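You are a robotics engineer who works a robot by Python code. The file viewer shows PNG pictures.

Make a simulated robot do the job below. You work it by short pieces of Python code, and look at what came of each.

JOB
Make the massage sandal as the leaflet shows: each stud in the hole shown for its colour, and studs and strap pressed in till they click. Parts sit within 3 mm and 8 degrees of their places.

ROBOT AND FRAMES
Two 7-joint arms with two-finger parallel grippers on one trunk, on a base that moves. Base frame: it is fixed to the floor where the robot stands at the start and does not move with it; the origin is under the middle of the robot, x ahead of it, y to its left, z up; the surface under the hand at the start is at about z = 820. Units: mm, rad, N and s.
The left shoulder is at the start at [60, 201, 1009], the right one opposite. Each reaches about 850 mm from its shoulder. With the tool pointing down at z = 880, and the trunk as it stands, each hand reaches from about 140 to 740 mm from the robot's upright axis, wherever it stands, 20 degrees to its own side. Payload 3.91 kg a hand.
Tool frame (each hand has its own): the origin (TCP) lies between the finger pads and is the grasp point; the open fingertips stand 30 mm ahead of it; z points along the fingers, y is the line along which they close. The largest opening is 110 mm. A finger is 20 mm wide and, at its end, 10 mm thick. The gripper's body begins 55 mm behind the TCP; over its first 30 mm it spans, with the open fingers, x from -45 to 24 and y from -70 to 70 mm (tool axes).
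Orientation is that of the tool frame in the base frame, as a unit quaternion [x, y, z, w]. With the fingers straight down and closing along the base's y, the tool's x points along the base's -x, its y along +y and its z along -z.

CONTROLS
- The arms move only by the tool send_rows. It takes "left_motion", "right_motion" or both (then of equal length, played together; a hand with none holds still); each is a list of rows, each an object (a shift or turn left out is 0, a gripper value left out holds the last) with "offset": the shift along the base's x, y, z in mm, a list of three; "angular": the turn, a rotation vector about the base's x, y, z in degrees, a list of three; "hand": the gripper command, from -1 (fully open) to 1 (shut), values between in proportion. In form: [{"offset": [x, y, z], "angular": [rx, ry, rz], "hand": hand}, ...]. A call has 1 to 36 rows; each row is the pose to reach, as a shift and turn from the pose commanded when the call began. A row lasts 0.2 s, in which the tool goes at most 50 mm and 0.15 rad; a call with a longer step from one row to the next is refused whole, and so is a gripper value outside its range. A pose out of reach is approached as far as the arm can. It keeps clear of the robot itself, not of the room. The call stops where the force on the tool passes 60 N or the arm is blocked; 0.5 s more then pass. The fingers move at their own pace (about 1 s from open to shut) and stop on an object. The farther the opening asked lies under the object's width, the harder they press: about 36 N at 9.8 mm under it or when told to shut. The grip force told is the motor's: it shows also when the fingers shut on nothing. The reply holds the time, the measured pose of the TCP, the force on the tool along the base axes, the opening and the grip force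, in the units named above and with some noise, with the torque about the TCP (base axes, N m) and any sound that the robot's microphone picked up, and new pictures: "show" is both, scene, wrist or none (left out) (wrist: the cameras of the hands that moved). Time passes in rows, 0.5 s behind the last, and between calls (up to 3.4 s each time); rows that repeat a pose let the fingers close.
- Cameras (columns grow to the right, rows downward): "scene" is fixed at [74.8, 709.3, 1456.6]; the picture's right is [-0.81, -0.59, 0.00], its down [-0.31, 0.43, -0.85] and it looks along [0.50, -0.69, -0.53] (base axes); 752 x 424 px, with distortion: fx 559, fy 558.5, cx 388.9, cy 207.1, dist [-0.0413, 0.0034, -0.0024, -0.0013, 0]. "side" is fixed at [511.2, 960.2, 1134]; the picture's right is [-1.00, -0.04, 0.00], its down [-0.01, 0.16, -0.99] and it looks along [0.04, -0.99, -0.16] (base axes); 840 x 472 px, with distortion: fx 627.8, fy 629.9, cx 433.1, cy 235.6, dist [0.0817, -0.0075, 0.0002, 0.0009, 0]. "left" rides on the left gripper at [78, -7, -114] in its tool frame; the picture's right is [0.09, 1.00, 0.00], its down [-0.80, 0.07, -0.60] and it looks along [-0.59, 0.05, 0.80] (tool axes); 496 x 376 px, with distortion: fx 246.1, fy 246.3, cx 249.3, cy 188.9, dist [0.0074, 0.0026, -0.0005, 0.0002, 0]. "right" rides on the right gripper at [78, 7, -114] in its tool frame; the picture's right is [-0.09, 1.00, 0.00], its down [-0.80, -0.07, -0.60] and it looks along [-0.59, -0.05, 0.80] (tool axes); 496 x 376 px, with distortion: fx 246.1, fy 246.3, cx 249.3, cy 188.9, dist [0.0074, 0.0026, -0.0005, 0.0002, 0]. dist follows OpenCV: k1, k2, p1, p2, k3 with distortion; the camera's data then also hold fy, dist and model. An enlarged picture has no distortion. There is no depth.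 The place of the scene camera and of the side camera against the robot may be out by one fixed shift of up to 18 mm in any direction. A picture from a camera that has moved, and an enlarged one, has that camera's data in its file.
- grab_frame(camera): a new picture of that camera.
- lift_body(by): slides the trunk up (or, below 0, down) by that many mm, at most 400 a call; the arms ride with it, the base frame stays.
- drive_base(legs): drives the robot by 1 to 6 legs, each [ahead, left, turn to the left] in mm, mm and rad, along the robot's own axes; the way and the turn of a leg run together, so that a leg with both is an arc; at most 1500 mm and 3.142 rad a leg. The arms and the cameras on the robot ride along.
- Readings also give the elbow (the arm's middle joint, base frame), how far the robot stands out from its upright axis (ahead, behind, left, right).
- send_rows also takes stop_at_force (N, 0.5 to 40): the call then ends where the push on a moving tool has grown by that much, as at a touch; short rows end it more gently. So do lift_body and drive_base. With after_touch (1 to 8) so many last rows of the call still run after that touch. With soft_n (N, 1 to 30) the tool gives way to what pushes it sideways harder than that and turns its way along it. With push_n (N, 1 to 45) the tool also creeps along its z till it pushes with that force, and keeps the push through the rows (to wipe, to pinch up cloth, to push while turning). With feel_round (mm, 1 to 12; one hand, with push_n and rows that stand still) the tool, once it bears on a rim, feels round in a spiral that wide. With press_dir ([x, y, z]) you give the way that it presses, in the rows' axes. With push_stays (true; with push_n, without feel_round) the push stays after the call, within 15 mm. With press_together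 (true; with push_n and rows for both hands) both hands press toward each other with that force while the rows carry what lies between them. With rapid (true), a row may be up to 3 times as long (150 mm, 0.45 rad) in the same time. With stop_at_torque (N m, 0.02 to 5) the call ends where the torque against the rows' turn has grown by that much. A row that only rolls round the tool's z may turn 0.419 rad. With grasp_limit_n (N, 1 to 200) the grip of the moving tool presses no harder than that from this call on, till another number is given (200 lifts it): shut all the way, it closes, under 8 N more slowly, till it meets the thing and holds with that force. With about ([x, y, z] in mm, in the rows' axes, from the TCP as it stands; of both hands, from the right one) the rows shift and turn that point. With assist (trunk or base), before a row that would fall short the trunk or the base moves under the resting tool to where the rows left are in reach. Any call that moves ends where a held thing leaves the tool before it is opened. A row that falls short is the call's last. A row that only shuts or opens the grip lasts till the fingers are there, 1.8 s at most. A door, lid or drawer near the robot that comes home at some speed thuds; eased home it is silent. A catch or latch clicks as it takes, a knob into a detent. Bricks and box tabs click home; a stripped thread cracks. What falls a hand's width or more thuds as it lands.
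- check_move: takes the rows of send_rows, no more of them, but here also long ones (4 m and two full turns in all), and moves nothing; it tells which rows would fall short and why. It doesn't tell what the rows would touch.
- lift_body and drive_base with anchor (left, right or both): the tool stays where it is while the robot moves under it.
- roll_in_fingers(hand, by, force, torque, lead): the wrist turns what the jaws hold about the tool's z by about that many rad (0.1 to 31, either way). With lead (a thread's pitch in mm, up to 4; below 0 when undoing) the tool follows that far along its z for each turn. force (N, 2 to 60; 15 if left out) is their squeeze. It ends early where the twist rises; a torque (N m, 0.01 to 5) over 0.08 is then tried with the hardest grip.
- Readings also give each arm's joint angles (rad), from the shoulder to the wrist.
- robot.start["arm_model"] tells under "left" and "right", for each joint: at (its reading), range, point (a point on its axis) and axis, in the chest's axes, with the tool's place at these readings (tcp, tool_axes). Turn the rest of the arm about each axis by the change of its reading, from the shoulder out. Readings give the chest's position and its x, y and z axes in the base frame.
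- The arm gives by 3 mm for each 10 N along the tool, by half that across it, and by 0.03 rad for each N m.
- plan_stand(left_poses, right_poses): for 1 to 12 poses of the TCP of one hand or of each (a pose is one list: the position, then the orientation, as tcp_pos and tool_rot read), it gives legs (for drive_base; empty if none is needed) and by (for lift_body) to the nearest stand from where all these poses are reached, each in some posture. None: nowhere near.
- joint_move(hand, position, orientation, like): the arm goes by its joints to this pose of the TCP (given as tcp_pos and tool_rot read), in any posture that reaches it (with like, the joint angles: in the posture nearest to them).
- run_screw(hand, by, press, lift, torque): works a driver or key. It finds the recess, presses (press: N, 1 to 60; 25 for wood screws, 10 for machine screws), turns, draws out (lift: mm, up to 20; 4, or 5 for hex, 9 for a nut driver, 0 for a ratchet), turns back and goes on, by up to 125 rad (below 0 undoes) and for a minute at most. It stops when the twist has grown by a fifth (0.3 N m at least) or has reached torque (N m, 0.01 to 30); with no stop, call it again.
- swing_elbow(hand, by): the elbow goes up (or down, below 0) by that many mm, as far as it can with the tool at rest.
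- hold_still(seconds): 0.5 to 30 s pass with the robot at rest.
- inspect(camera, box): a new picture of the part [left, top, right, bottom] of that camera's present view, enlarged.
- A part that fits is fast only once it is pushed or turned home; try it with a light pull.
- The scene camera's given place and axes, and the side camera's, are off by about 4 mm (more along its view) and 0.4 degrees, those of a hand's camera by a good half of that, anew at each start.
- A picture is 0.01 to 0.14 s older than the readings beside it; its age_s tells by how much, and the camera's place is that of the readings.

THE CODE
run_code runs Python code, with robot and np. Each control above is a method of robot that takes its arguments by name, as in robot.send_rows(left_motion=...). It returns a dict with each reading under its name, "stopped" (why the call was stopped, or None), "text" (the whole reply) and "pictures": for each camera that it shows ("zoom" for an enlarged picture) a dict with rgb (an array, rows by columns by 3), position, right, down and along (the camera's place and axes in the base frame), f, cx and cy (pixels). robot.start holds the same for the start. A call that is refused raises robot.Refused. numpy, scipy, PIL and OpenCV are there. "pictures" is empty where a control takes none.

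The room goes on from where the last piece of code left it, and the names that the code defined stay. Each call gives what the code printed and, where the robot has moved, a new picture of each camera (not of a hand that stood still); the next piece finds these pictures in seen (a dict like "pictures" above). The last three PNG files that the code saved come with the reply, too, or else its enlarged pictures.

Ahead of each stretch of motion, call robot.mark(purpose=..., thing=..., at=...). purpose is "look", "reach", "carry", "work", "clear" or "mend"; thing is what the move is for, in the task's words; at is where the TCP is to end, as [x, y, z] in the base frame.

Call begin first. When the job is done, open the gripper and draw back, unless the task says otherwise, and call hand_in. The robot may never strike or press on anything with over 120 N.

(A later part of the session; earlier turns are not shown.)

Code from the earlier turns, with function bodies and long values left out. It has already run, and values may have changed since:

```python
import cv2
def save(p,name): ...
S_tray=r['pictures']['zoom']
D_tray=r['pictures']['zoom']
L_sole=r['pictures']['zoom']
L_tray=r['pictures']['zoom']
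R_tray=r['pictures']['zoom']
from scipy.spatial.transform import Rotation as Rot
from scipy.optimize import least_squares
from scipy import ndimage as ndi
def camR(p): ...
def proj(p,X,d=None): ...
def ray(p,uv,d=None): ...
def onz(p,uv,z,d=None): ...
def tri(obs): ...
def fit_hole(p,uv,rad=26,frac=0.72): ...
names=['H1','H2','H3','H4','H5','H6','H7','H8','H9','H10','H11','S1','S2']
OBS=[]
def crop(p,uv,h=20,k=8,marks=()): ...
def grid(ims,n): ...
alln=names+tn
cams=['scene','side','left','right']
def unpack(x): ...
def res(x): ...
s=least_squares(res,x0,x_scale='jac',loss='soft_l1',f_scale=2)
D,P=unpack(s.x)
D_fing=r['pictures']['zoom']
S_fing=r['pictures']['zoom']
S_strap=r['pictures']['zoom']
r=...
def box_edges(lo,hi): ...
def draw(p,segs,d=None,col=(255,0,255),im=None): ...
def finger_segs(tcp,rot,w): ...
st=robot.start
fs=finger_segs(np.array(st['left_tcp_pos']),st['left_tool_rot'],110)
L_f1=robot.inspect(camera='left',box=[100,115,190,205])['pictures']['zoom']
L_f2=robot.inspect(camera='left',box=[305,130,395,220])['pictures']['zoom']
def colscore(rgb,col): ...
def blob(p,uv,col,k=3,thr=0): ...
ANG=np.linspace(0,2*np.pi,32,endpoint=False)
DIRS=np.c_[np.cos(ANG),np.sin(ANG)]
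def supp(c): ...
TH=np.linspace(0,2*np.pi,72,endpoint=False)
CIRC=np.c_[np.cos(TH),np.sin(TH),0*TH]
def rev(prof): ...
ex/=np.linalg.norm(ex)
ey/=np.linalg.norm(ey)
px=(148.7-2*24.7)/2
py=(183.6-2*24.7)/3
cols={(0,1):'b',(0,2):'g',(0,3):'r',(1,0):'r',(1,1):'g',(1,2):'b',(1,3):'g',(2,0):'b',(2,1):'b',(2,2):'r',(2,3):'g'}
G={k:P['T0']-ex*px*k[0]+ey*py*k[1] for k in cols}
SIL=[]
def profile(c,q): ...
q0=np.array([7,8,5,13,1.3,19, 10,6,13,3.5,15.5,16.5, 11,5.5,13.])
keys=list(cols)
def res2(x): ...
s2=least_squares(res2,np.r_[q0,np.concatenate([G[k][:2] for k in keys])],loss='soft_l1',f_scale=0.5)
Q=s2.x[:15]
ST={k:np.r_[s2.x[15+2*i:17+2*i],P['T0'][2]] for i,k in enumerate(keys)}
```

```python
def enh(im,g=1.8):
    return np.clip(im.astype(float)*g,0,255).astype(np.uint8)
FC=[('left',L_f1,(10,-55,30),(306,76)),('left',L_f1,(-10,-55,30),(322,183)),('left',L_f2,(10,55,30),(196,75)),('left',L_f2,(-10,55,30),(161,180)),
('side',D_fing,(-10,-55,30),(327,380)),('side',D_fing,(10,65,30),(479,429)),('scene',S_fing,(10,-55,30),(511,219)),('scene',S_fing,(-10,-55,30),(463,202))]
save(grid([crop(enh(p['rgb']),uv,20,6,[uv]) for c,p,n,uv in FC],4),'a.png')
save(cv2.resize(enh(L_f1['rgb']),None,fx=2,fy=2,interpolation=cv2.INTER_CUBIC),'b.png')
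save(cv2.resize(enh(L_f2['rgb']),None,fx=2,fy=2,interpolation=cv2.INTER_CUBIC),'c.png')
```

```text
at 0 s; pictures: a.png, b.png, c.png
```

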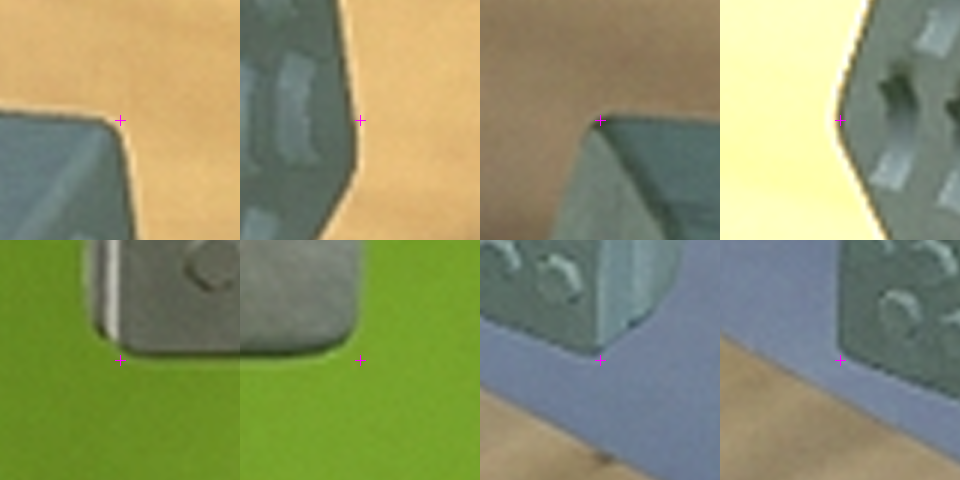

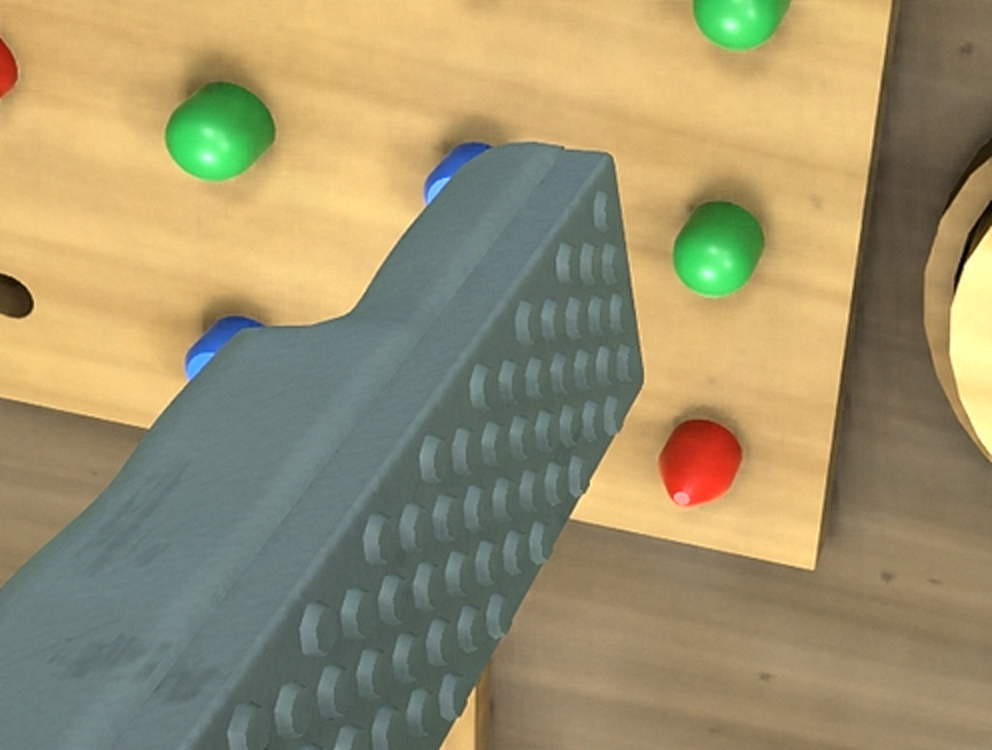

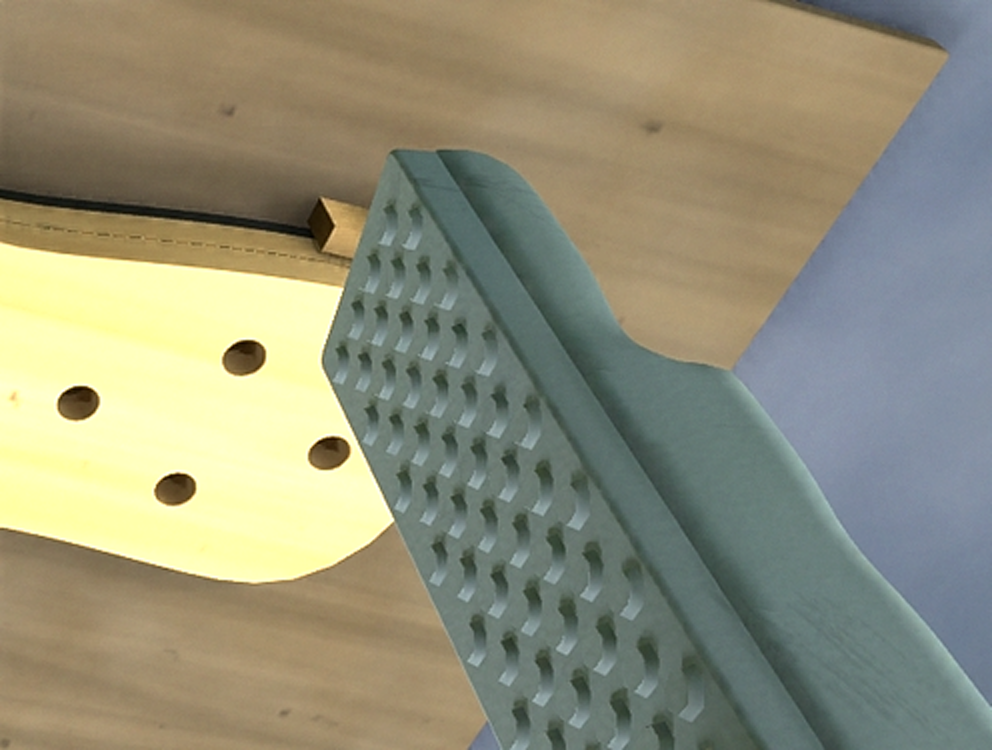

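```python
for h in('left','right'):
    p=st['pictures'][h];Rt=Rot.from_quat(st[h+'_tool_rot']).as_matrix()
    print(h,Rt.T@(p['position']-np.array(st[h+'_tcp_pos'])),'\n',(camR(p)@Rt)*1000, st[h+'_tcp_pos'],st[h+'_tool_rot'])
FC=[('left',L_f1,(1,-1),(305.5,75.5)),('left',L_f1,(-1,-1),(322,191)),('left',L_f2,(1,1),(195,74.5)),('left',L_f2,(-1,1),(160,180)),
('side',D_fing,(-1,-1),(326.5,379.5)),('scene',S_fing,(1,-1),(510.5,219)),('scene',S_fing,(-1,-1),(462.5,202))]
tcp0=np.array(st['left_tcp_pos']);Rt0=Rot.from_quat(st['left_tool_rot']).as_matrix()
def res3(x):
    r=list(res(x[:-5]));D,P=unpack(x[:-5]);hw,hg=x[-5:-3];dt=x[-3:]
    for c,p,sg,uv in FC:
        r+=list((proj(p,tcp0+dt+Rt0@np.array([sg[0]*hw,sg[1]*hg,30]),D[c])[0]-uv)/1.5)
    r+=[(hw-9.7)/.5,(hg-55.5)/.4]+list(dt/.5)
    r+=[(np.linalg.norm(P['TB']-P['TC'])-184.8)/.4]
    return np.array(r)
s3=least_squares(res3,np.r_[s.x,9.7,55.5,0,0,0],x_scale='jac',loss='soft_l1',f_scale=2)
D1,P1=unpack(s3.x[:-5])
for c in cams: print(c,D1[c][:3],np.degrees(D1[c][3:]))
print('shift',s3.x[24:27],s3.x[-5:],s3.fun[-20:])
for n in alln: print(n,P1[n])
def rowto(dp,yaw,hand=None):
    d={'offset':[float(a) for a in dp],'angular':[0,0,float(yaw)]}
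    if hand is not None:d['hand']=float(hand)
    return d
for tg in ([440,73,873],[473,-23,873],[424,-15,873],[530,12,873],[544,375,886],[556,345,886],[630,0,900]):
    print(tg,robot.check_move(left_motion=[rowto(np.array([500,200,930])-tcp0,21),rowto(np.array(tg)+[0,0,50]-tcp0,21),rowto(np.array(tg)-tcp0,21)])['text'])
```

```text
left [  78.53   -5.6  -115.04] 
 [[  88.58  996.07    0.78]
 [-801.18   71.72 -594.11]
 [-591.83   52.01  804.38]] [387.5, 220.5, 1088.9] [0.0, 1.0, 0.0, -0.001]
right [  75.84    6.25 -115.25] 
 [[ -86.63  996.24    0.09]
 [-800.55  -69.56 -595.21]
 [-592.97  -51.63  803.57]] [364.6, -93.3, 1173.2] [0.001, 1.0, 0.0, -0.001]
scene [ -7.03 -19.79   2.33] [ 0.17 -0.03 -0.25]
side [ -6.   -15.87   3.88] [ 0.13 -0.08 -0.01]
left [ 1.35 -0.05 -3.38] [-0.06 -0.25 -0.06]
right [-2.51 -2.38  0.75] [-0.   -0.01  0.21]
shift [ -6.33 -17.32   3.01] [ 9.7  55.88  0.09  0.25  0.16] [ 0.27  0.11 -0.07 -0.67 -0.02 -0.36 -0.36  0.19 -0.24 -0.23 -0.31 -0.05 -0.14 -0.57 -0.01  0.95  0.19  0.51  0.33 -0.85]
H1 [544.66 374.34 853.74]
H2 [523.27 350.82 853.74]
H3 [556.67 344.81 853.74]
H4 [537.03 319.96 853.74]
H5 [517.41 295.11 853.74]
H6 [548.81 289.45 853.74]
H7 [528.67 261.67 853.74]
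H8 [536.14 223.81 853.74]
H9 [501.75 230.01 853.74]
H10 [526.79 182.91 853.74]
H11 [494.64 184.65 853.74]
S1 [560.21 219.5  853.74]
S2 [476.76 234.5  853.74]
T0 [522.46 -34.36 840.56]
TA [542.48 -63.2  840.56]
TB [395.41 -36.71 840.56]
TC [427.79 144.88 840.56]
TD [574.86 118.5  840.56]
[440, 73, 873] every row is in reach
[473, -23, 873] every row is in reach
[424, -15, 873] every row is in reach
[530, 12, 873] every row is in reach
[544, 375, 886] every row is in reach
[556, 345, 886] every row is in reach
[630, 0, 900] every row is in reach
at 0 s; pictures: scene, side
```

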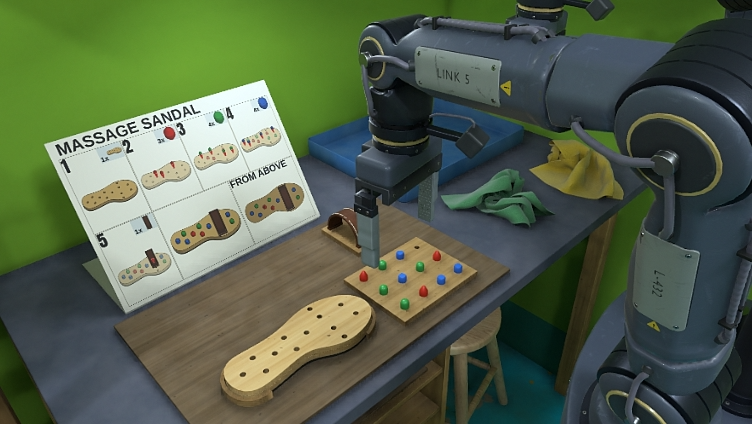

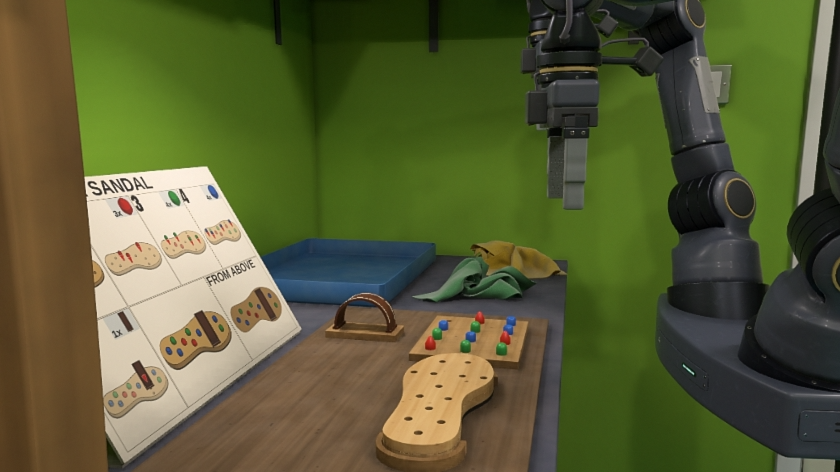

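```python
D,P=D1,P1
def grid_studs():
    global ex,ey,ST
    ex=(P['TA']-P['TB']+P['TD']-P['TC']);lx=np.linalg.norm(ex)/2;ex/=2*lx
    ey=(P['TD']-P['TA']+P['TC']-P['TB']);ly=np.linalg.norm(ey)/2;ey/=2*ly
    ST={k:P['T0']-ex*49.65*lx/148.72*k[0]+ey*44.74*ly/183.66*k[1]+[-.1,0,0] for k in cols}
grid_studs()
for k in ST: print(k,cols[k],ST[k])
cmd=tcp0.copy();cyaw=0.0;chand=-1.0
LOG=[]
def hv(w): return 1-2*w/110
def bez(pts,n=400):
    pts=np.array(pts,float);t=np.linspace(0,1,n)[:,None];from math import comb
    m=len(pts)-1
    return sum(comb(m,i)*t**i*(1-t)**(m-i)*pts[i] for i in range(m+1))
def timed(path,vmax=44,nmin=3):
    s=np.r_[0,np.cumsum(np.linalg.norm(np.diff(path,axis=0),axis=1))]
    n=max(nmin,int(np.ceil(s[-1]*1.5/vmax)))
    u=np.arange(1,n+1)/n;e=u*u*(3-2*u)
    return np.stack([np.interp(e*s[-1],s,path[:,i]) for i in range(3)],1),e
def brief(r):
    Rt=Rot.from_quat(r['left_tool_rot']);e=(Rt*Rot.from_quat([0,1,0,0]).inv()).as_rotvec()
    print('t',r['clock'],'tcp',np.array(r['left_tcp_pos']),'cmd',cmd,'rot',np.degrees(e),'F',r['left_force'],'T',r['left_torque'],'w',r['left_width'],'gf',r['left_grip_force'],'stopped',r['stopped'])
def play(pts,yaws=None,hands=None,show='wrist',**kw):
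    global cmd,cyaw,chand,last
    rows=[]
    for i,p in enumerate(pts):
        rows.append(rowto(np.array(p)-cmd,0 if yaws is None else yaws[i]-cyaw,None if hands is None else hands[i]))
    r=robot.send_rows(left_motion=rows,show=show,**kw)
    cmd=np.array(pts[-1],float)
    if yaws is not None: cyaw=float(yaws[-1])
    if hands is not None: chand=[h for h in hands if h is not None][-1]
    last=r;LOG.append((cmd.copy(),cyaw,r));brief(r)
    return r
tg=ST[(2,2)]+[0,0,62]
robot.mark(purpose='reach',thing='first red stud',at=list(map(float,ST[(2,2)]+[0,0,32])))
pts,e=timed(bez([cmd,cmd+(tg-cmd)*0.35,tg+[0,0,70],tg]))
r=play(pts,yaws=21*e,hands=-1+(hv(22)+1)*np.minimum(1,e*1.3))
print(r['text'])
```

```text
(0, 1) b [530.25   9.89 840.56]
(0, 2) g [538.13  54.14 840.56]
(0, 3) r [546.02  98.4  840.56]
(1, 0) r [473.26 -25.53 840.56]
(1, 1) g [481.15  18.72 840.56]
(1, 2) b [489.04  62.97 840.56]
(1, 3) g [496.92 107.22 840.56]
(2, 0) b [424.16 -16.7  840.56]
(2, 1) b [432.05  27.55 840.56]
(2, 2) r [439.94  71.8  840.56]
(2, 3) g [447.82 116.05 840.56]
t 2.9 tcp [441.3  74.1 901.8] cmd [439.94  71.8  902.56] rot [-0.12  0.   20.98] F [-0.7, -0.8, -0.9] T [0.0, 0.01, 0.0] w 22.1 gf 0.1 stopped None
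clock: 2.9
left_tcp_pos: [441.3, 74.1, 901.8]
left_tool_rot: [-0.182, 0.983, -0.001, 0.0]
left_force: [-0.7, -0.8, -0.9]
left_torque: [0.0, 0.01, 0.0]
left_width: 22.1
left_grip_force: 0.1
left_joint angles: [-0.377, 0.616, 0.009, 1.772, -0.412, 0.932, 1.03]
left_elbow: [241.4, 225.6, 1295.8]
right_tcp_pos: [364.5, -93.4, 1173.0]
right_tool_rot: [0.001, 1.0, 0.0, -0.001]
right_force: [0.2, -0.6, -0.6]
right_torque: [-0.01, 0.0, -0.01]
right_width: 110.3
right_grip_force: 0.1
right_joint angles: [-0.48, 0.206, 0.201, 1.436, -0.314, 1.724, 0.668]
right_elbow: [118.1, -286.8, 1330.8]
left joints allow a turn about the tool's z of: [4.538, -3.142]
trunk travel left (down, up): [-453.0, 137.0]
robot x, y, heading: [1.7, -2.9, -0.003]
stands out: [497.0, 287.0, 293.0, 363.0]
chest position: [1.4, 0.8, 1009.5]
chest axes: [[1.0, 0.0, -0.0016], [0.0, 1.0, 0.0001], [0.0016, -0.0001, 1.0]]
at 3 s; pictures: scene, left, side
```

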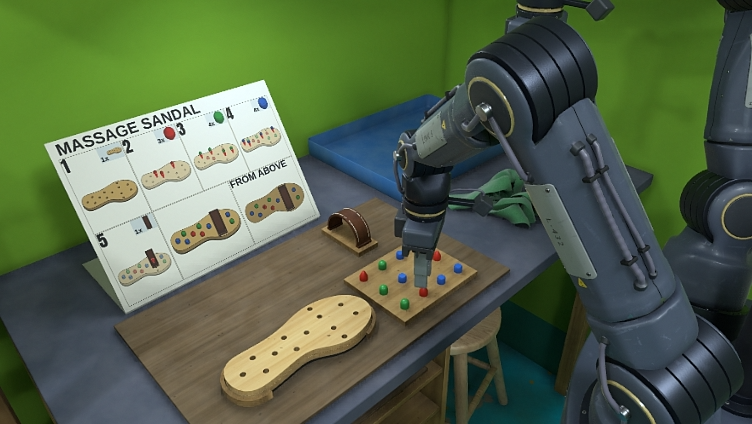

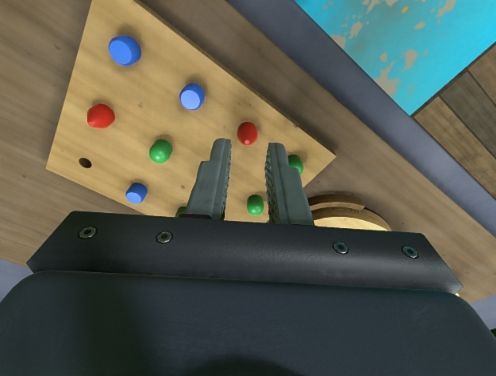

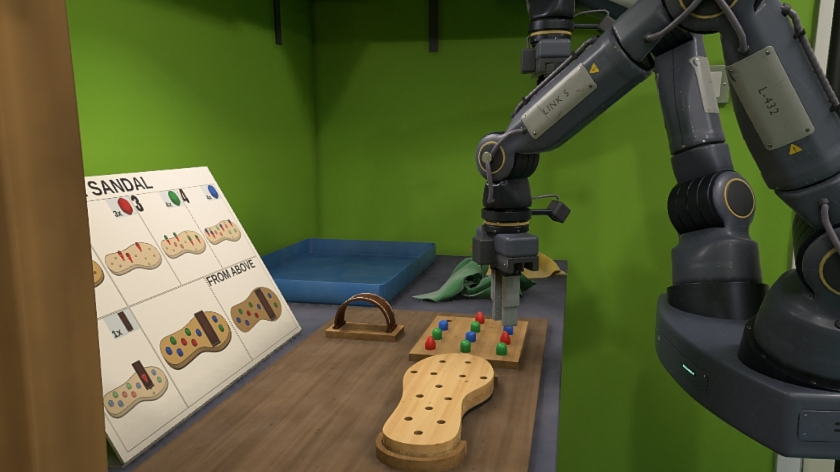

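```python
p0=st['pictures']['left']
HE_t=Rt0.T@(p0['position']+D['left'][:3]-tcp0-s3.x[-3:]);HE_R=camR(p0)@Rot.from_rotvec(D['left'][3:]).as_matrix().T@Rt0
print(HE_t)
Q=Q*1.0045
def zoom(c,box): return robot.inspect(camera=c,box=[int(round(b)) for b in box])['pictures']['zoom']
Z1=zoom('left',[170,100,330,221]);Z2=zoom('left',[40,20,220,210])
for p in (r['pictures']['left'],seen['left'],Z1):
    Rt=Rot.from_quat(r['left_tool_rot']).as_matrix();print(p['position'],Rt.T@(p['position']-np.array(r['left_tcp_pos'])),p['age_s'])
def handcam(p,tcp,Rt):
    q=dict(p);R=HE_R@Rt.T;q['position']=np.array(tcp)+Rt@HE_t;q['right'],q['down'],q['along']=R;return q
def sil_draw(p,items,d=None,im=None):
    im=p['rgb'].copy() if im is None else im
    for X in items:
        h=cv2.convexHull((proj(p,X,d)*16).round().astype(np.int32));cv2.polylines(im,[h],True,(255,255,0),1,cv2.LINE_AA,4)
    return im
tcp=np.array(r['left_tcp_pos'])
ims=[]
for Z in (Z1,Z2):
    q=handcam(Z,tcp,Rt);im=sil_draw(q,[rev(profile(cols[k],Q))+ST[k] for k in ST]+[CIRC*4.3+P['T0']]);ims.append(draw(q,finger_segs(tcp,r['left_tool_rot'],22.1),im=im))
save(np.hstack(ims),'a.png')
Zd=zoom('side',[450,295,560,360]);Zs=zoom('scene',[375,245,475,310])
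save(draw(Zd,finger_segs(tcp,r['left_tool_rot'],22.1),D['side']),'b.png');save(draw(Zs,finger_segs(tcp,r['left_tool_rot'],22.1),D['scene']),'c.png')
S_strap=zoom('scene',[310,200,390,260])
```

```text
[  77.27   -5.9  -111.51]
[ 371.    38.2 1017.6] [  78.54   -8.58 -115.75] 0.096
[ 371.    38.2 1017.6] [  78.54   -8.58 -115.75] 0.096
[ 371.    38.2 1017.6] [  78.54   -8.58 -115.75] 0.096
at 3 s; pictures: a.png, b.png, c.png
```

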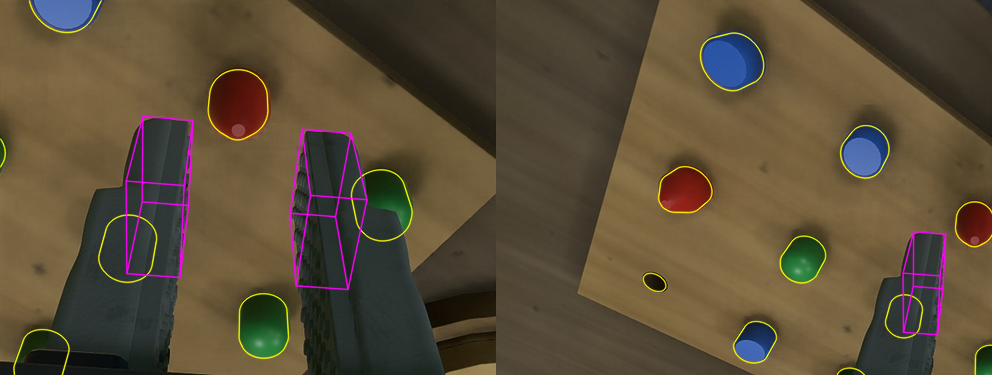

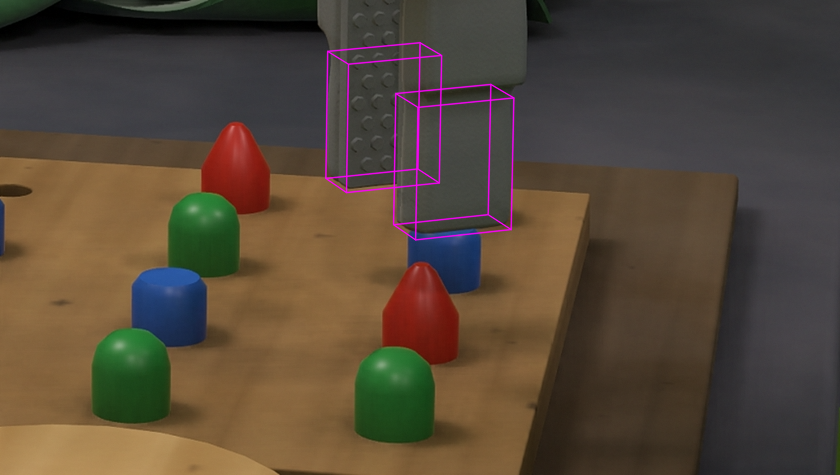

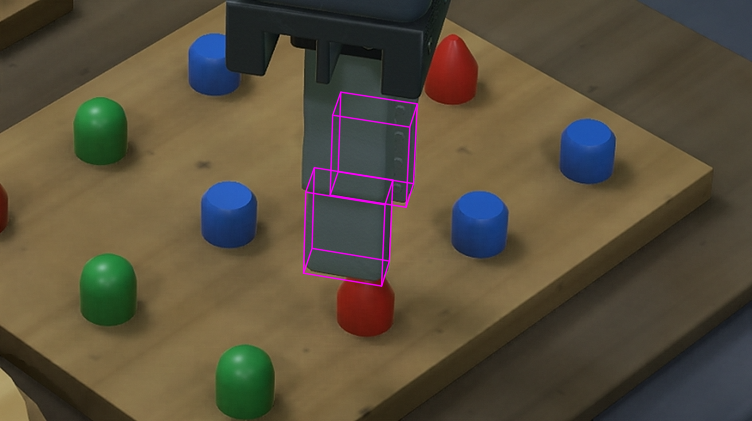

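```python
def occl_mask(q,tcp,rot,w,held=None):
    R=Rot.from_quat(rot).as_matrix();m=np.zeros(q['rgb'].shape[:2],np.uint8)
    bx=[((-11,w/2-1.5,0),(11,w/2+11.5,31)),((-11,-w/2-11.5,0),(11,-w/2+1.5,31)),((-11,w/2-1.5,-45),(11,w/2+16,6)),((-11,-w/2-16,-45),(11,-w/2+1.5,6)),((-14,-w/2-20,-55),(14,w/2+20,-42)),((-45,-70,-70),(17,70,-54))]
    sets=[np.array([tcp+R@a for e in box_edges(lo,hi) for a in e]) for lo,hi in bx]
    if held is not None: sets.append(tcp+held@R.T)
    for X in sets:
        qq={k:v for k,v in q.items() if k!='dist'}
        cv2.fillConvexPoly(m,cv2.convexHull(proj(qq,X).round().astype(np.int32)),1)
    m[:2]=1;m[-2:]=1;m[:,:2]=1;m[:,-2:]=1
    return m
def visible(q,m,X):
    uv=proj(q,X).round().astype(int);h,w=m.shape
    if (uv<0).any() or (uv[:,0]>=w).any() or (uv[:,1]>=h).any(): return False
    return not m[uv[:,1],uv[:,0]].any()
def hole_contour(p,uvs,frac=0.72):
    g=p['rgb'].astype(float)[...,:2].mean(2);c=uvs.mean(0);rad=int(np.abs(uvs-c).max()*1.5+3)
    u,v=int(round(c[0])),int(round(c[1]));u0,v0=max(u-rad,0),max(v-rad,0)
    k=4;big=cv2.resize(cv2.GaussianBlur(g,(0,0),.5)[v0:v+rad+1,u0:u+rad+1],None,fx=k,fy=k,interpolation=cv2.INTER_CUBIC)
    bg=np.percentile(big,65);lab,n=ndi.label(ndi.binary_fill_holes(big<bg*frac))
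    pm=np.zeros(big.shape,np.uint8);cv2.fillConvexPoly(pm,((uvs-[u0,v0]+.5)*k-.5).round().astype(np.int32),1)
    cnt=np.bincount(lab[pm>0],minlength=2);cnt[0]=0
    if cnt.max()==0: return None
    mm=(lab==cnt.argmax()).astype(np.uint8)
    cs,_=cv2.findContours(mm,cv2.RETR_EXTERNAL,cv2.CHAIN_APPROX_NONE)
    return (max(cs,key=len)[:,0,:]+.5)/k-.5+[u0,v0]
in_tray=set(cols);placed={}
def features():
    F=[('T0','h',CIRC*4.3+P['T0'])]
    for k in cols: F.append((k,cols[k],rev(profile(cols[k],Q))+ST[k]) if k in in_tray else (k,'h',CIRC*4.3+ST[k]))
    for n in names: F.append((n,placed[n],rev(profile(placed[n],Q))+P[n]) if n in placed else (n,'h',CIRC*4.3+P[n]))
    return F
def locate(Zs,r,held=None,verbose=True,skip=(),only=None):
    tcp=np.array(r['left_tcp_pos']);rot=r['left_tool_rot'];Rt=Rot.from_quat(rot).as_matrix();obs=[]
    for Z in Zs:
        q=handcam(Z,tcp,Rt);m=occl_mask(q,tcp,rot,r['left_width'],held)
        for n,c,X in features():
            if n in skip or (only is not None and n not in only) or not visible(q,m,X): continue
            uv=proj(q,X)
            b=hole_contour(q,uv) if c=='h' else blob(q,uv.mean(0),c)
            if b is None: continue
            e=supp(b)-supp(uv);wd=(e[:16]+e[16:]);sc=q['f']/np.linalg.norm(X.mean(0)-q['position'])
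            if np.abs(wd).max()>1.0*sc: continue
            obs.append((Z,n,X,supp(b),sc))
    def f(x):
        R2=Rot.from_rotvec(x[3:]).as_matrix()@Rt;o=[]
        for Z,n,X,sp,sc in obs:
            e=supp(proj(handcam(Z,tcp+x[:3],R2),X))-sp
            o+=list((DIRS.T@e/16)/sc/0.1)
        return np.r_[o,x[:3]/3,x[3:]/0.003]
    so=least_squares(f,np.zeros(6),loss='soft_l1',x_scale=[1,1,1,.01,.01,.01])
    if verbose: print('locate d',so.x[:3],'deg',np.degrees(so.x[3:]),'n',[o[1] for o in obs],'rms mm',round(0.1*np.sqrt(np.mean(so.fun[:-6]**2)),3) if obs else None)
    return tcp+so.x[:3],Rot.from_rotvec(so.x[3:]).as_matrix()@Rt
t1,R1=locate([Z1,Z2],r);locate([r['pictures']['left']],r)
print(t1,t1+R1@[0,0,30],ST[(2,2)])
```

```text
locate d [ 0.53 -0.22  0.13] deg [ 0.    0.07 -0.03] n [(0, 1), (1, 0), (1, 1), (2, 1)] rms mm 0.052
locate d [ 1.09 -0.24 -1.26] deg [0.   0.01 0.02] n [(1, 1), (2, 1)] rms mm 0.007
[441.83  73.88 901.93] [441.8   73.82 871.93] [439.94  71.8  840.56]
at 3 s; pictures: none, as the robot has not moved
```

```python
def chan(rgb,c):
    f=rgb.astype(float);r,g,b=f[...,0],f[...,1],f[...,2]
    if c=='h': o=-(r+g)/2
    elif c=='r': o=r-1.3*g
    elif c=='g': o=g-0.8*r
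    elif c=='b': o=b-0.45*r
    return cv2.GaussianBlur(o,(0,0),0.8)
def sil_pts(q,X,d=None,n=48):
    uv=proj(q,X,d);idx=cv2.convexHull(uv.astype(np.float32),returnPoints=False)[:,0]
    H=uv[idx];XH=X[idx];H2=np.r_[H,H[:1]];X2=np.r_[XH,XH[:1]]
    seg=np.diff(H2,axis=0);L=np.linalg.norm(seg,axis=1);s=np.r_[0,np.cumsum(L)]
    t=(np.arange(n)+.5)/n*s[-1];i=np.searchsorted(s,t)-1;a=((t-s[i])/L[i])[:,None]
    pts=H2[i]*(1-a)+H2[i+1]*a;X3=X2[i]*(1-a)+X2[i+1]*a
    nr=np.c_[seg[i,1],-seg[i,0]]/L[i][:,None]
    if ((pts-H.mean(0))*nr).sum()<0: nr=-nr
    return proj(q,X3,d),nr,X3
def edges(ch,pts,nr,rng,m=None,ming=2.0):
    ts=np.arange(-rng,rng+.01,.25);S=pts[:,None]+nr[:,None]*ts[None,:,None]
    v=ndi.map_coordinates(ch,[S[...,1],S[...,0]],order=1,mode='nearest')
    g=-ndi.gaussian_filter1d(v,2.5,axis=1,order=1,mode='nearest')*4
    j=g.argmax(1);ok=(j>1)&(j<len(ts)-2)&(g.max(1)>ming)
    jj=np.clip(j,1,len(ts)-2);I=np.arange(len(j));a,b,c=g[I,jj-1],g[I,jj],g[I,jj+1]
    off=ts[jj]+.25*np.clip(.5*(a-c)/np.minimum(a-2*b+c,-1e-9),-1,1)
    h,w=ch.shape;ok&=((S[...,0]>1)&(S[...,0]<w-2)&(S[...,1]>1)&(S[...,1]<h-2)).all(1)
    if m is not None: ok&=~(ndi.map_coordinates(m,[S[...,1],S[...,0]],order=0,mode='nearest')>0).any(1)
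    return off,ok
def locate(Zs,r,held=None,verbose=True,skip=(),only=None,pic=None):
    tcp=np.array(r['left_tcp_pos']);rot=r['left_tool_rot'];Rt=Rot.from_quat(rot).as_matrix();x=np.zeros(6)
    ms=[occl_mask(handcam(Z,tcp,Rt),tcp,rot,r['left_width'],held) for Z in Zs]
    chs=[{c:chan(Z['rgb'],c) for c in 'hrgb'} for Z in Zs]
    F=[f for f in features() if f[0] not in skip and (only is None or f[0] in only)]
    for rng in (2.5,1.2,0.8):
        obs=[]
        for Z,m,ch in zip(Zs,ms,chs):
            q=handcam(Z,tcp+x[:3],Rot.from_rotvec(x[3:]).as_matrix()@Rt)
            for n,c,X in F:
                dep=(X.mean(0)-q['position'])@q['along']
                if dep<40: continue
                sc=q['f']/dep;pts,nr,X3=sil_pts(q,X);off,ok=edges(ch[c],pts,nr,max(2,rng*sc),m)
                if ok.sum()>=30: obs.append((Z,n,X3[ok],(pts+nr*off[:,None])[ok],nr[ok],sc))
        def f(x):
            R2=Rot.from_rotvec(x[3:]).as_matrix()@Rt;o=[]
            for Z,n,X3,pt,nr,sc in obs:
                e=((proj(handcam(Z,tcp+x[:3],R2),X3)-pt)*nr).sum(1)/sc
                o.append((e-e.mean())/0.25)
            return np.concatenate(o+[x[:3]/3,x[3:]/0.002])
        so=least_squares(f,x,loss='soft_l1',x_scale=[1,1,1,.01,.01,.01]);x=so.x
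    R2=Rot.from_rotvec(x[3:]).as_matrix()@Rt
    if verbose: print('locate d',x[:3],'deg',np.degrees(x[3:]),'n',[o[1] for o in obs],'rms mm',round(0.25*np.sqrt(np.mean(so.fun[:-6]**2)),3) if obs else None,'tip',tcp+x[:3]+R2@[0,0,30])
    if pic:
        save(np.hstack([sil_draw(handcam(Z,tcp+x[:3],R2),[X for n,c,X in F if n in [o[1] for o in obs]]) for Z in Zs]),pic)
    return tcp+x[:3],R2
t1,R1=locate([Z1,Z2],r,pic='a.png');locate([r['pictures']['left']],r);locate([L_tray],st);locate([L_sole],st);locate([L_sole,L_tray],st);
```

```text
locate d [ 0.37 -0.51  0.58] deg [0.18 0.2  0.08] n [(2, 2), 'T0', (0, 1), (1, 0), (1, 1), (2, 0), (2, 1), (2, 2)] rms mm 0.158 tip [441.58  73.62 872.38]
locate d [ 0.44 -0.3   0.23] deg [0.09 0.16 0.07] n ['T0', (0, 1), (1, 0), (1, 1), (2, 0), (2, 1), (2, 2)] rms mm 0.199 tip [441.67  73.79 872.03]
locate d [0.35 0.19 0.24] deg [0.   0.09 0.02] n ['T0', (0, 3), (1, 0), (1, 1), (1, 3), (2, 0), (2, 1), (2, 2), (2, 3)] rms mm 0.14 tip [ 387.75  220.69 1059.15]
locate d [-0.06  0.52  0.18] deg [-0.05 -0.02 -0.01] n ['H2', 'H3', 'H4', 'H5', 'H6', 'H7', 'H8', 'H9', 'H10', 'H11', 'S1', 'S2'] rms mm 0.033 tip [ 387.39  220.99 1059.08]
locate d [0.29 0.19 0.34] deg [0.02 0.07 0.  ] n ['H2', 'H3', 'H4', 'H5', 'H6', 'H7', 'H8', 'H9', 'H10', 'H11', 'S1', 'S2', 'T0', (0, 3), (1, 0), (1, 1), (1, 3), (2, 0), (2, 1), (2, 2), (2, 3)] rms mm 0.098 tip [ 387.7   220.69 1059.24]
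at 3 s; pictures: a.png
```

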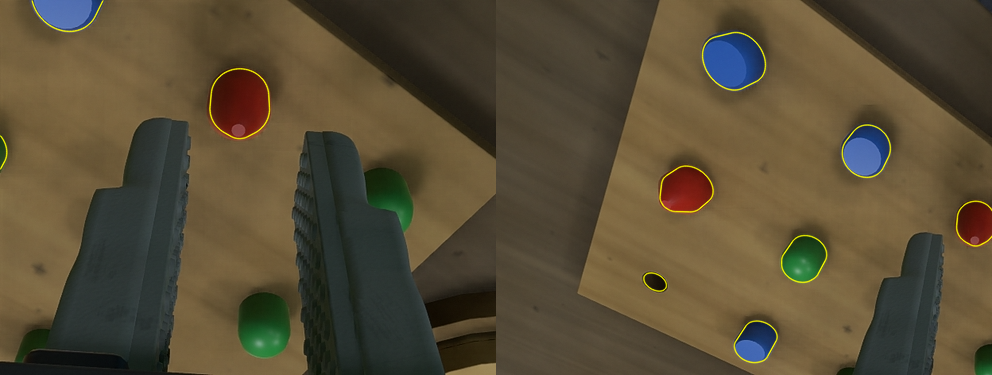

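```python
tip=t1+R1@[0,0,30]
dl=ST[(2,2)]+[0,0,1.8]-tip
tg=cmd+dl
pts,e=timed(bez([cmd,cmd+dl*[1,1,.4],tg]),nmin=4)
r=play(pts)
Z1=zoom('left',[170,100,330,221]);Z2=zoom('left',[10,20,220,210])
t1,R1=locate([Z1,Z2],r,pic='a.png')
Zd=zoom('side',[450,305,560,370]);save(Zd,'b.png')
```

```text
t 4.2 tcp [437.9  69.7 873.7] cmd [438.3   69.97 872.53] rot [-0.12  0.   20.98] F [-0.2, 0.2, -0.3] T [-0.02, 0.0, 0.02] w 22.1 gf 0.1 stopped None
locate d [0.52 0.06 1.38] deg [0.16 0.29 0.12] n [(2, 1), (2, 2), 'T0', (1, 0), (1, 1), (2, 0), (2, 1)] rms mm 0.199 tip [438.28  69.78 845.08]
at 4 s; pictures: scene, left, side, a.png, b.png
```

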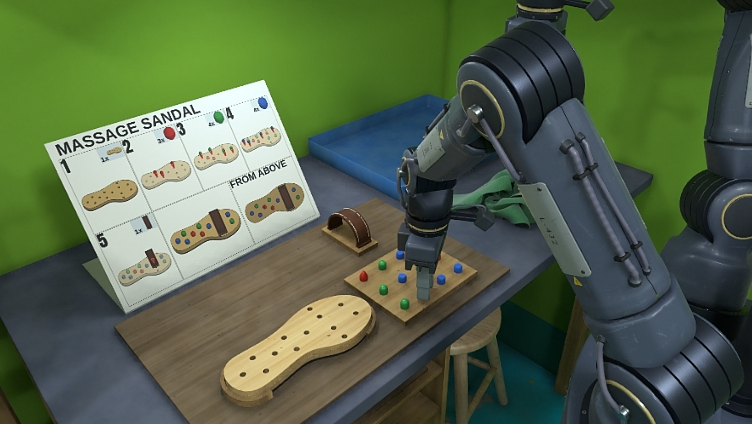

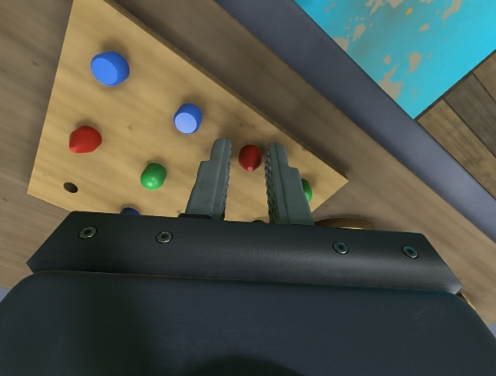

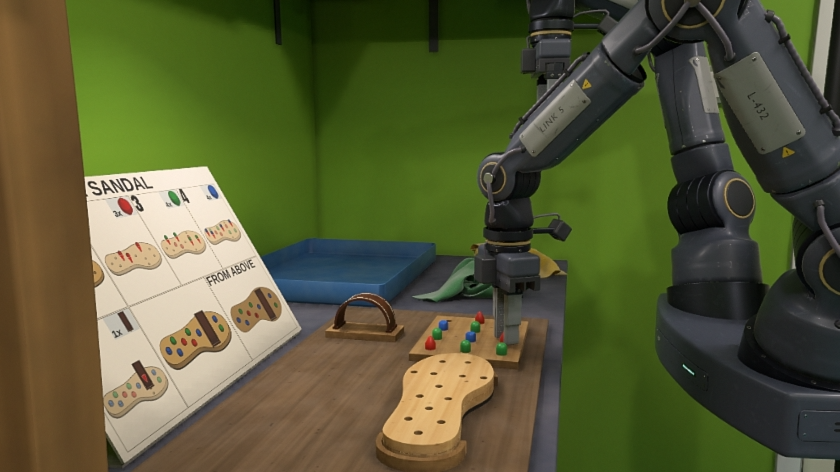

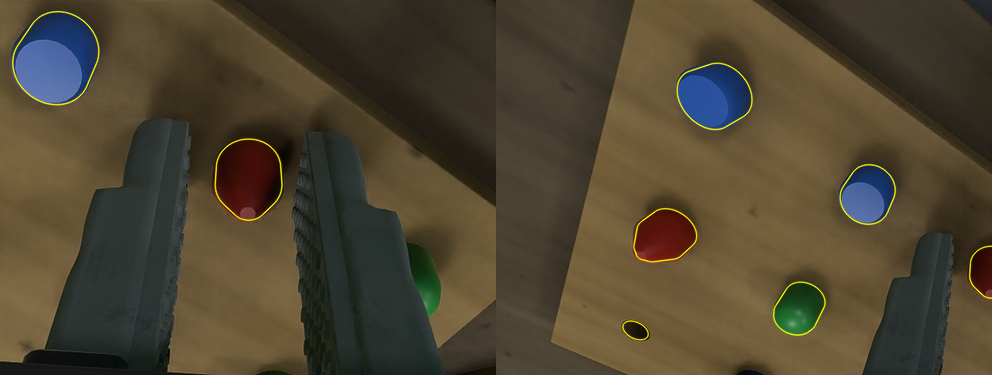

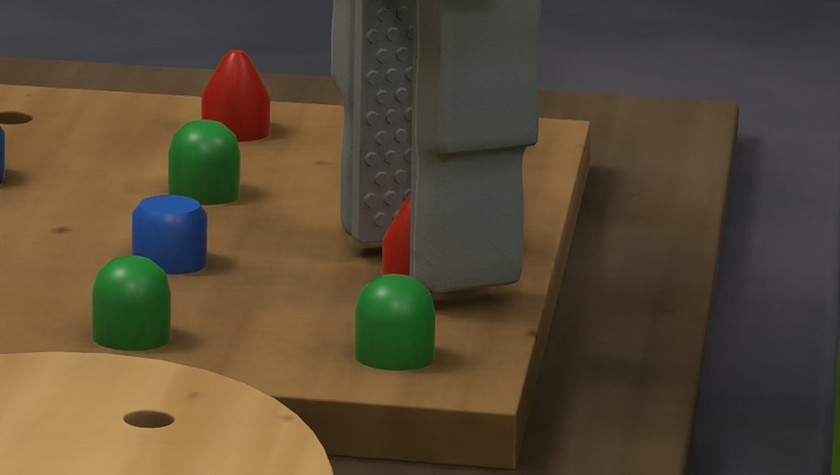

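```python
Z1=zoom('left',[170,100,330,221]);Z2=zoom('left',[10,20,220,210]);print(Z1['position'],r['pictures']['left']['position'],Z1['age_s'])
t1,R1=locate([Z1,Z2],r)
Zd2=zoom('side',[450,305,560,370]);Zs2=zoom('scene',[375,255,475,320])
tcp=np.array(r['left_tcp_pos'])
save(draw(Zd2,finger_segs(tcp,r['left_tool_rot'],22.1),D['side']),'b.png');save(draw(Zs2,finger_segs(tcp,r['left_tool_rot'],22.1),D['scene']),'c.png')
print(np.abs(Zd2['rgb'].astype(float)-Zd['rgb']).mean())
g=lambda z:z['rgb'][120:300,400:560].astype(np.float32).mean(2)
print(cv2.phaseCorrelate(g(Zd),g(Zd2)))
print(r['text'])
am=st['arm_model']['left']
def fk(r,h='left'):
    am=st['arm_model'][h];q=np.array(r[h+'_joint angles'])-am['at'];p=np.array(am['tcp']);R=np.array(am['tool_axes']).T
    for i in range(6,-1,-1):
        Ri=Rot.from_rotvec(np.array(am['axis'][i])*q[i]).as_matrix();o=np.array(am['point'][i]);p=o+Ri@(p-o);R=Ri@R
    C=np.array(r['chest axes']).T
    return np.array(r['chest position'])+C@p
for rr in [st]+[l[2] for l in LOG]: print(fk(rr),rr['left_tcp_pos'],rr['chest position'])
```

```text
[367.6  34.9 989. ] [367.6  34.9 989. ] 0.092
locate d [0.49 0.06 1.44] deg [0.17 0.3  0.13] n [(2, 1), (2, 2), 'T0', (1, 0), (1, 1), (2, 0), (2, 1)] rms mm 0.207 tip [438.25  69.79 845.15]
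0.7997009189640769
((-0.029831999317210034, -0.014000463046173195), 0.9521775709258186)
clock: 4.2
left_tcp_pos: [437.9, 69.7, 873.7]
left_tool_rot: [-0.182, 0.983, -0.001, 0.0]
left_force: [-0.2, 0.2, -0.3]
left_torque: [-0.02, 0.0, 0.02]
left_width: 22.1
left_grip_force: 0.1
left_joint angles: [-0.379, 0.668, -0.007, 1.799, -0.431, 0.852, 1.056]
left_elbow: [254.9, 217.8, 1284.6]
right_tcp_pos: [364.5, -93.4, 1173.0]
right_tool_rot: [0.001, 1.0, 0.0, -0.001]
right_force: [0.4, 0.2, 0.5]
right_torque: [0.01, -0.02, 0.01]
right_width: 110.3
right_grip_force: 0.0
right_joint angles: [-0.48, 0.204, 0.201, 1.436, -0.314, 1.724, 0.668]
right_elbow: [118.1, -286.8, 1330.8]
left joints allow a turn about the tool's z of: [4.538, -3.142]
trunk travel left (down, up): [-453.0, 137.0]
robot x, y, heading: [1.7, -2.9, -0.003]
stands out: [495.0, 287.0, 293.0, 363.0]
chest position: [1.4, 0.8, 1009.5]
chest axes: [[1.0, 0.0, -0.0017], [0.0, 1.0, 0.0001], [0.0017, -0.0001, 1.0]]
[ 385.49  221.57 1090.12] [387.5, 220.5, 1088.9] [1.0, 1.2, 1009.5]
[439.1   74.49 902.45] [441.3, 74.1, 901.8] [1.4, 0.8, 1009.5]
[436.84  70.4  875.49] [437.9, 69.7, 873.7] [1.4, 0.8, 1009.5]
at 4 s; pictures: b.png, c.png
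```

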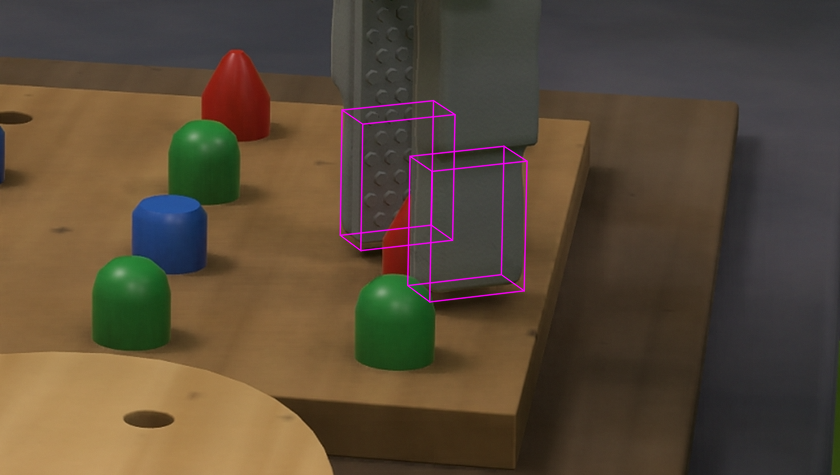

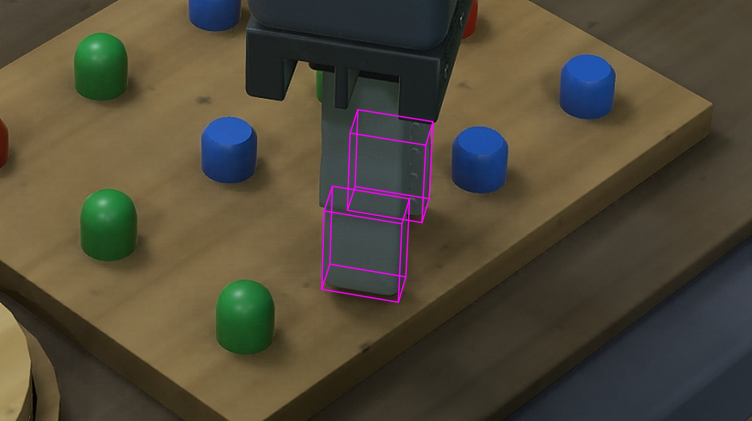

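```python
tip=t1+R1@[0,0,30]
dl=ST[(2,2)]+[0,0,1.8]-tip;print(dl)
r=play([cmd+dl*.6,cmd+dl])
Z1=zoom('left',[170,100,330,221]);Z2=zoom('left',[10,20,220,210])
t1,R1=locate([Z1,Z2],r,pic='a.png');print(fk(r),r['left_joint angles'])
```

```text
[ 1.69  2.01 -2.79]
t 4.9 tcp [439.3  72.9 869.6] cmd [439.99  71.98 869.74] rot [-0.12  0.   20.98] F [0.2, -0.5, 1.3] T [0.02, 0.0, -0.01] w 22.1 gf 0.1 stopped None
locate d [ 0.1  -0.79  1.95] deg [0.08 0.33 0.09] n [(2, 1), (2, 2), 'T0', (1, 0), (1, 1), (2, 0), (2, 1)] rms mm 0.201 tip [439.23  72.09 841.55]
[438.33  72.61 872.04] [-0.372, 0.674, -0.01, 1.799, -0.433, 0.843, 1.051]
at 5 s; pictures: scene, left, side, a.png
```

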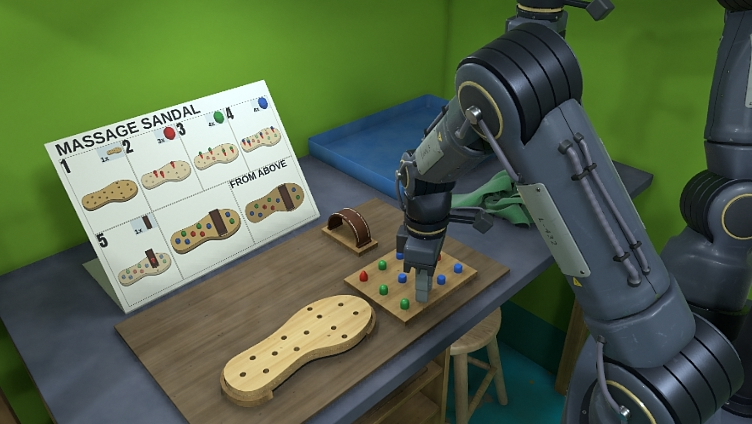

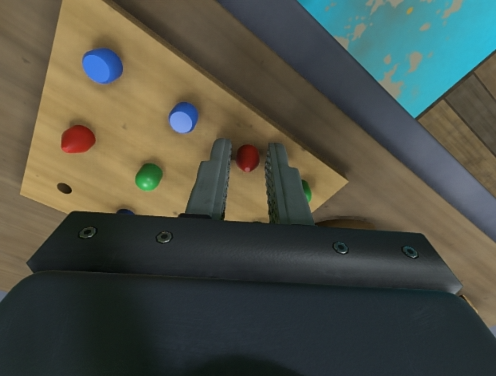

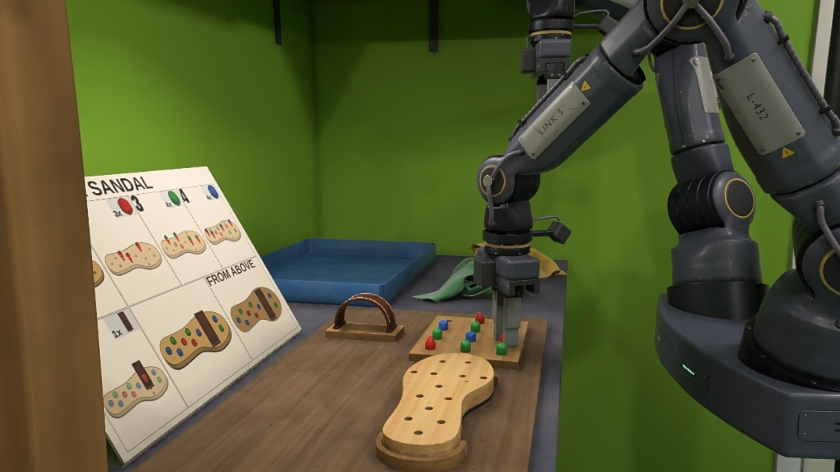

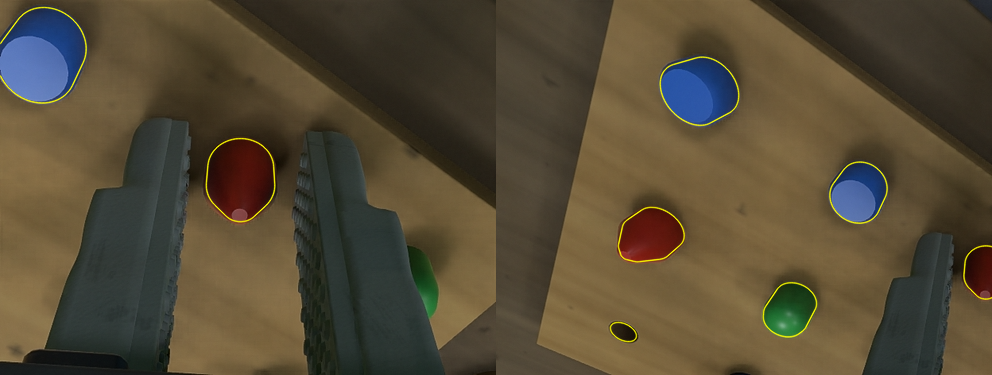

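```python
tg=cmd+[0.4,-0.2,0.8]
r=play([tg,tg],hands=[None,1])
Z1=zoom('left',[170,100,330,221]);Z2=zoom('left',[10,20,220,210]);Zh0=zoom('left',[208,125,288,186])
t1,R1=locate([Z1,Z2],r,pic='a.png',skip=[(2,2)]);print(fk(r),r['left_joint angles'])
held=R1.T@(ST[(2,2)]-t1);print('stud base in tool',held)
save(sil_draw(handcam(Zh0,t1,R1),[rev(profile('r',Q))+ST[(2,2)]]),'b.png')
```

```text
t 5.8 tcp [438.8  73.  869.9] cmd [440.39  71.78 870.54] rot [ 0.    0.   20.98] F [0.6, 0.4, 0.5] T [0.0, 0.01, -0.06] w 13.5 gf 36.2 stopped None
locate d [ 0.52 -0.93  1.59] deg [0.09 0.2  0.06] n [(2, 1), 'T0', (1, 0), (1, 1), (2, 0), (2, 1)] rms mm 0.183 tip [439.22  72.11 841.49]
[437.19  73.04 871.61] [-0.372, 0.674, -0.01, 1.801, -0.433, 0.845, 1.049]
stud base in tool [-0.56 -0.56 30.93]
at 6 s; pictures: scene, left, side, a.png, b.png
```

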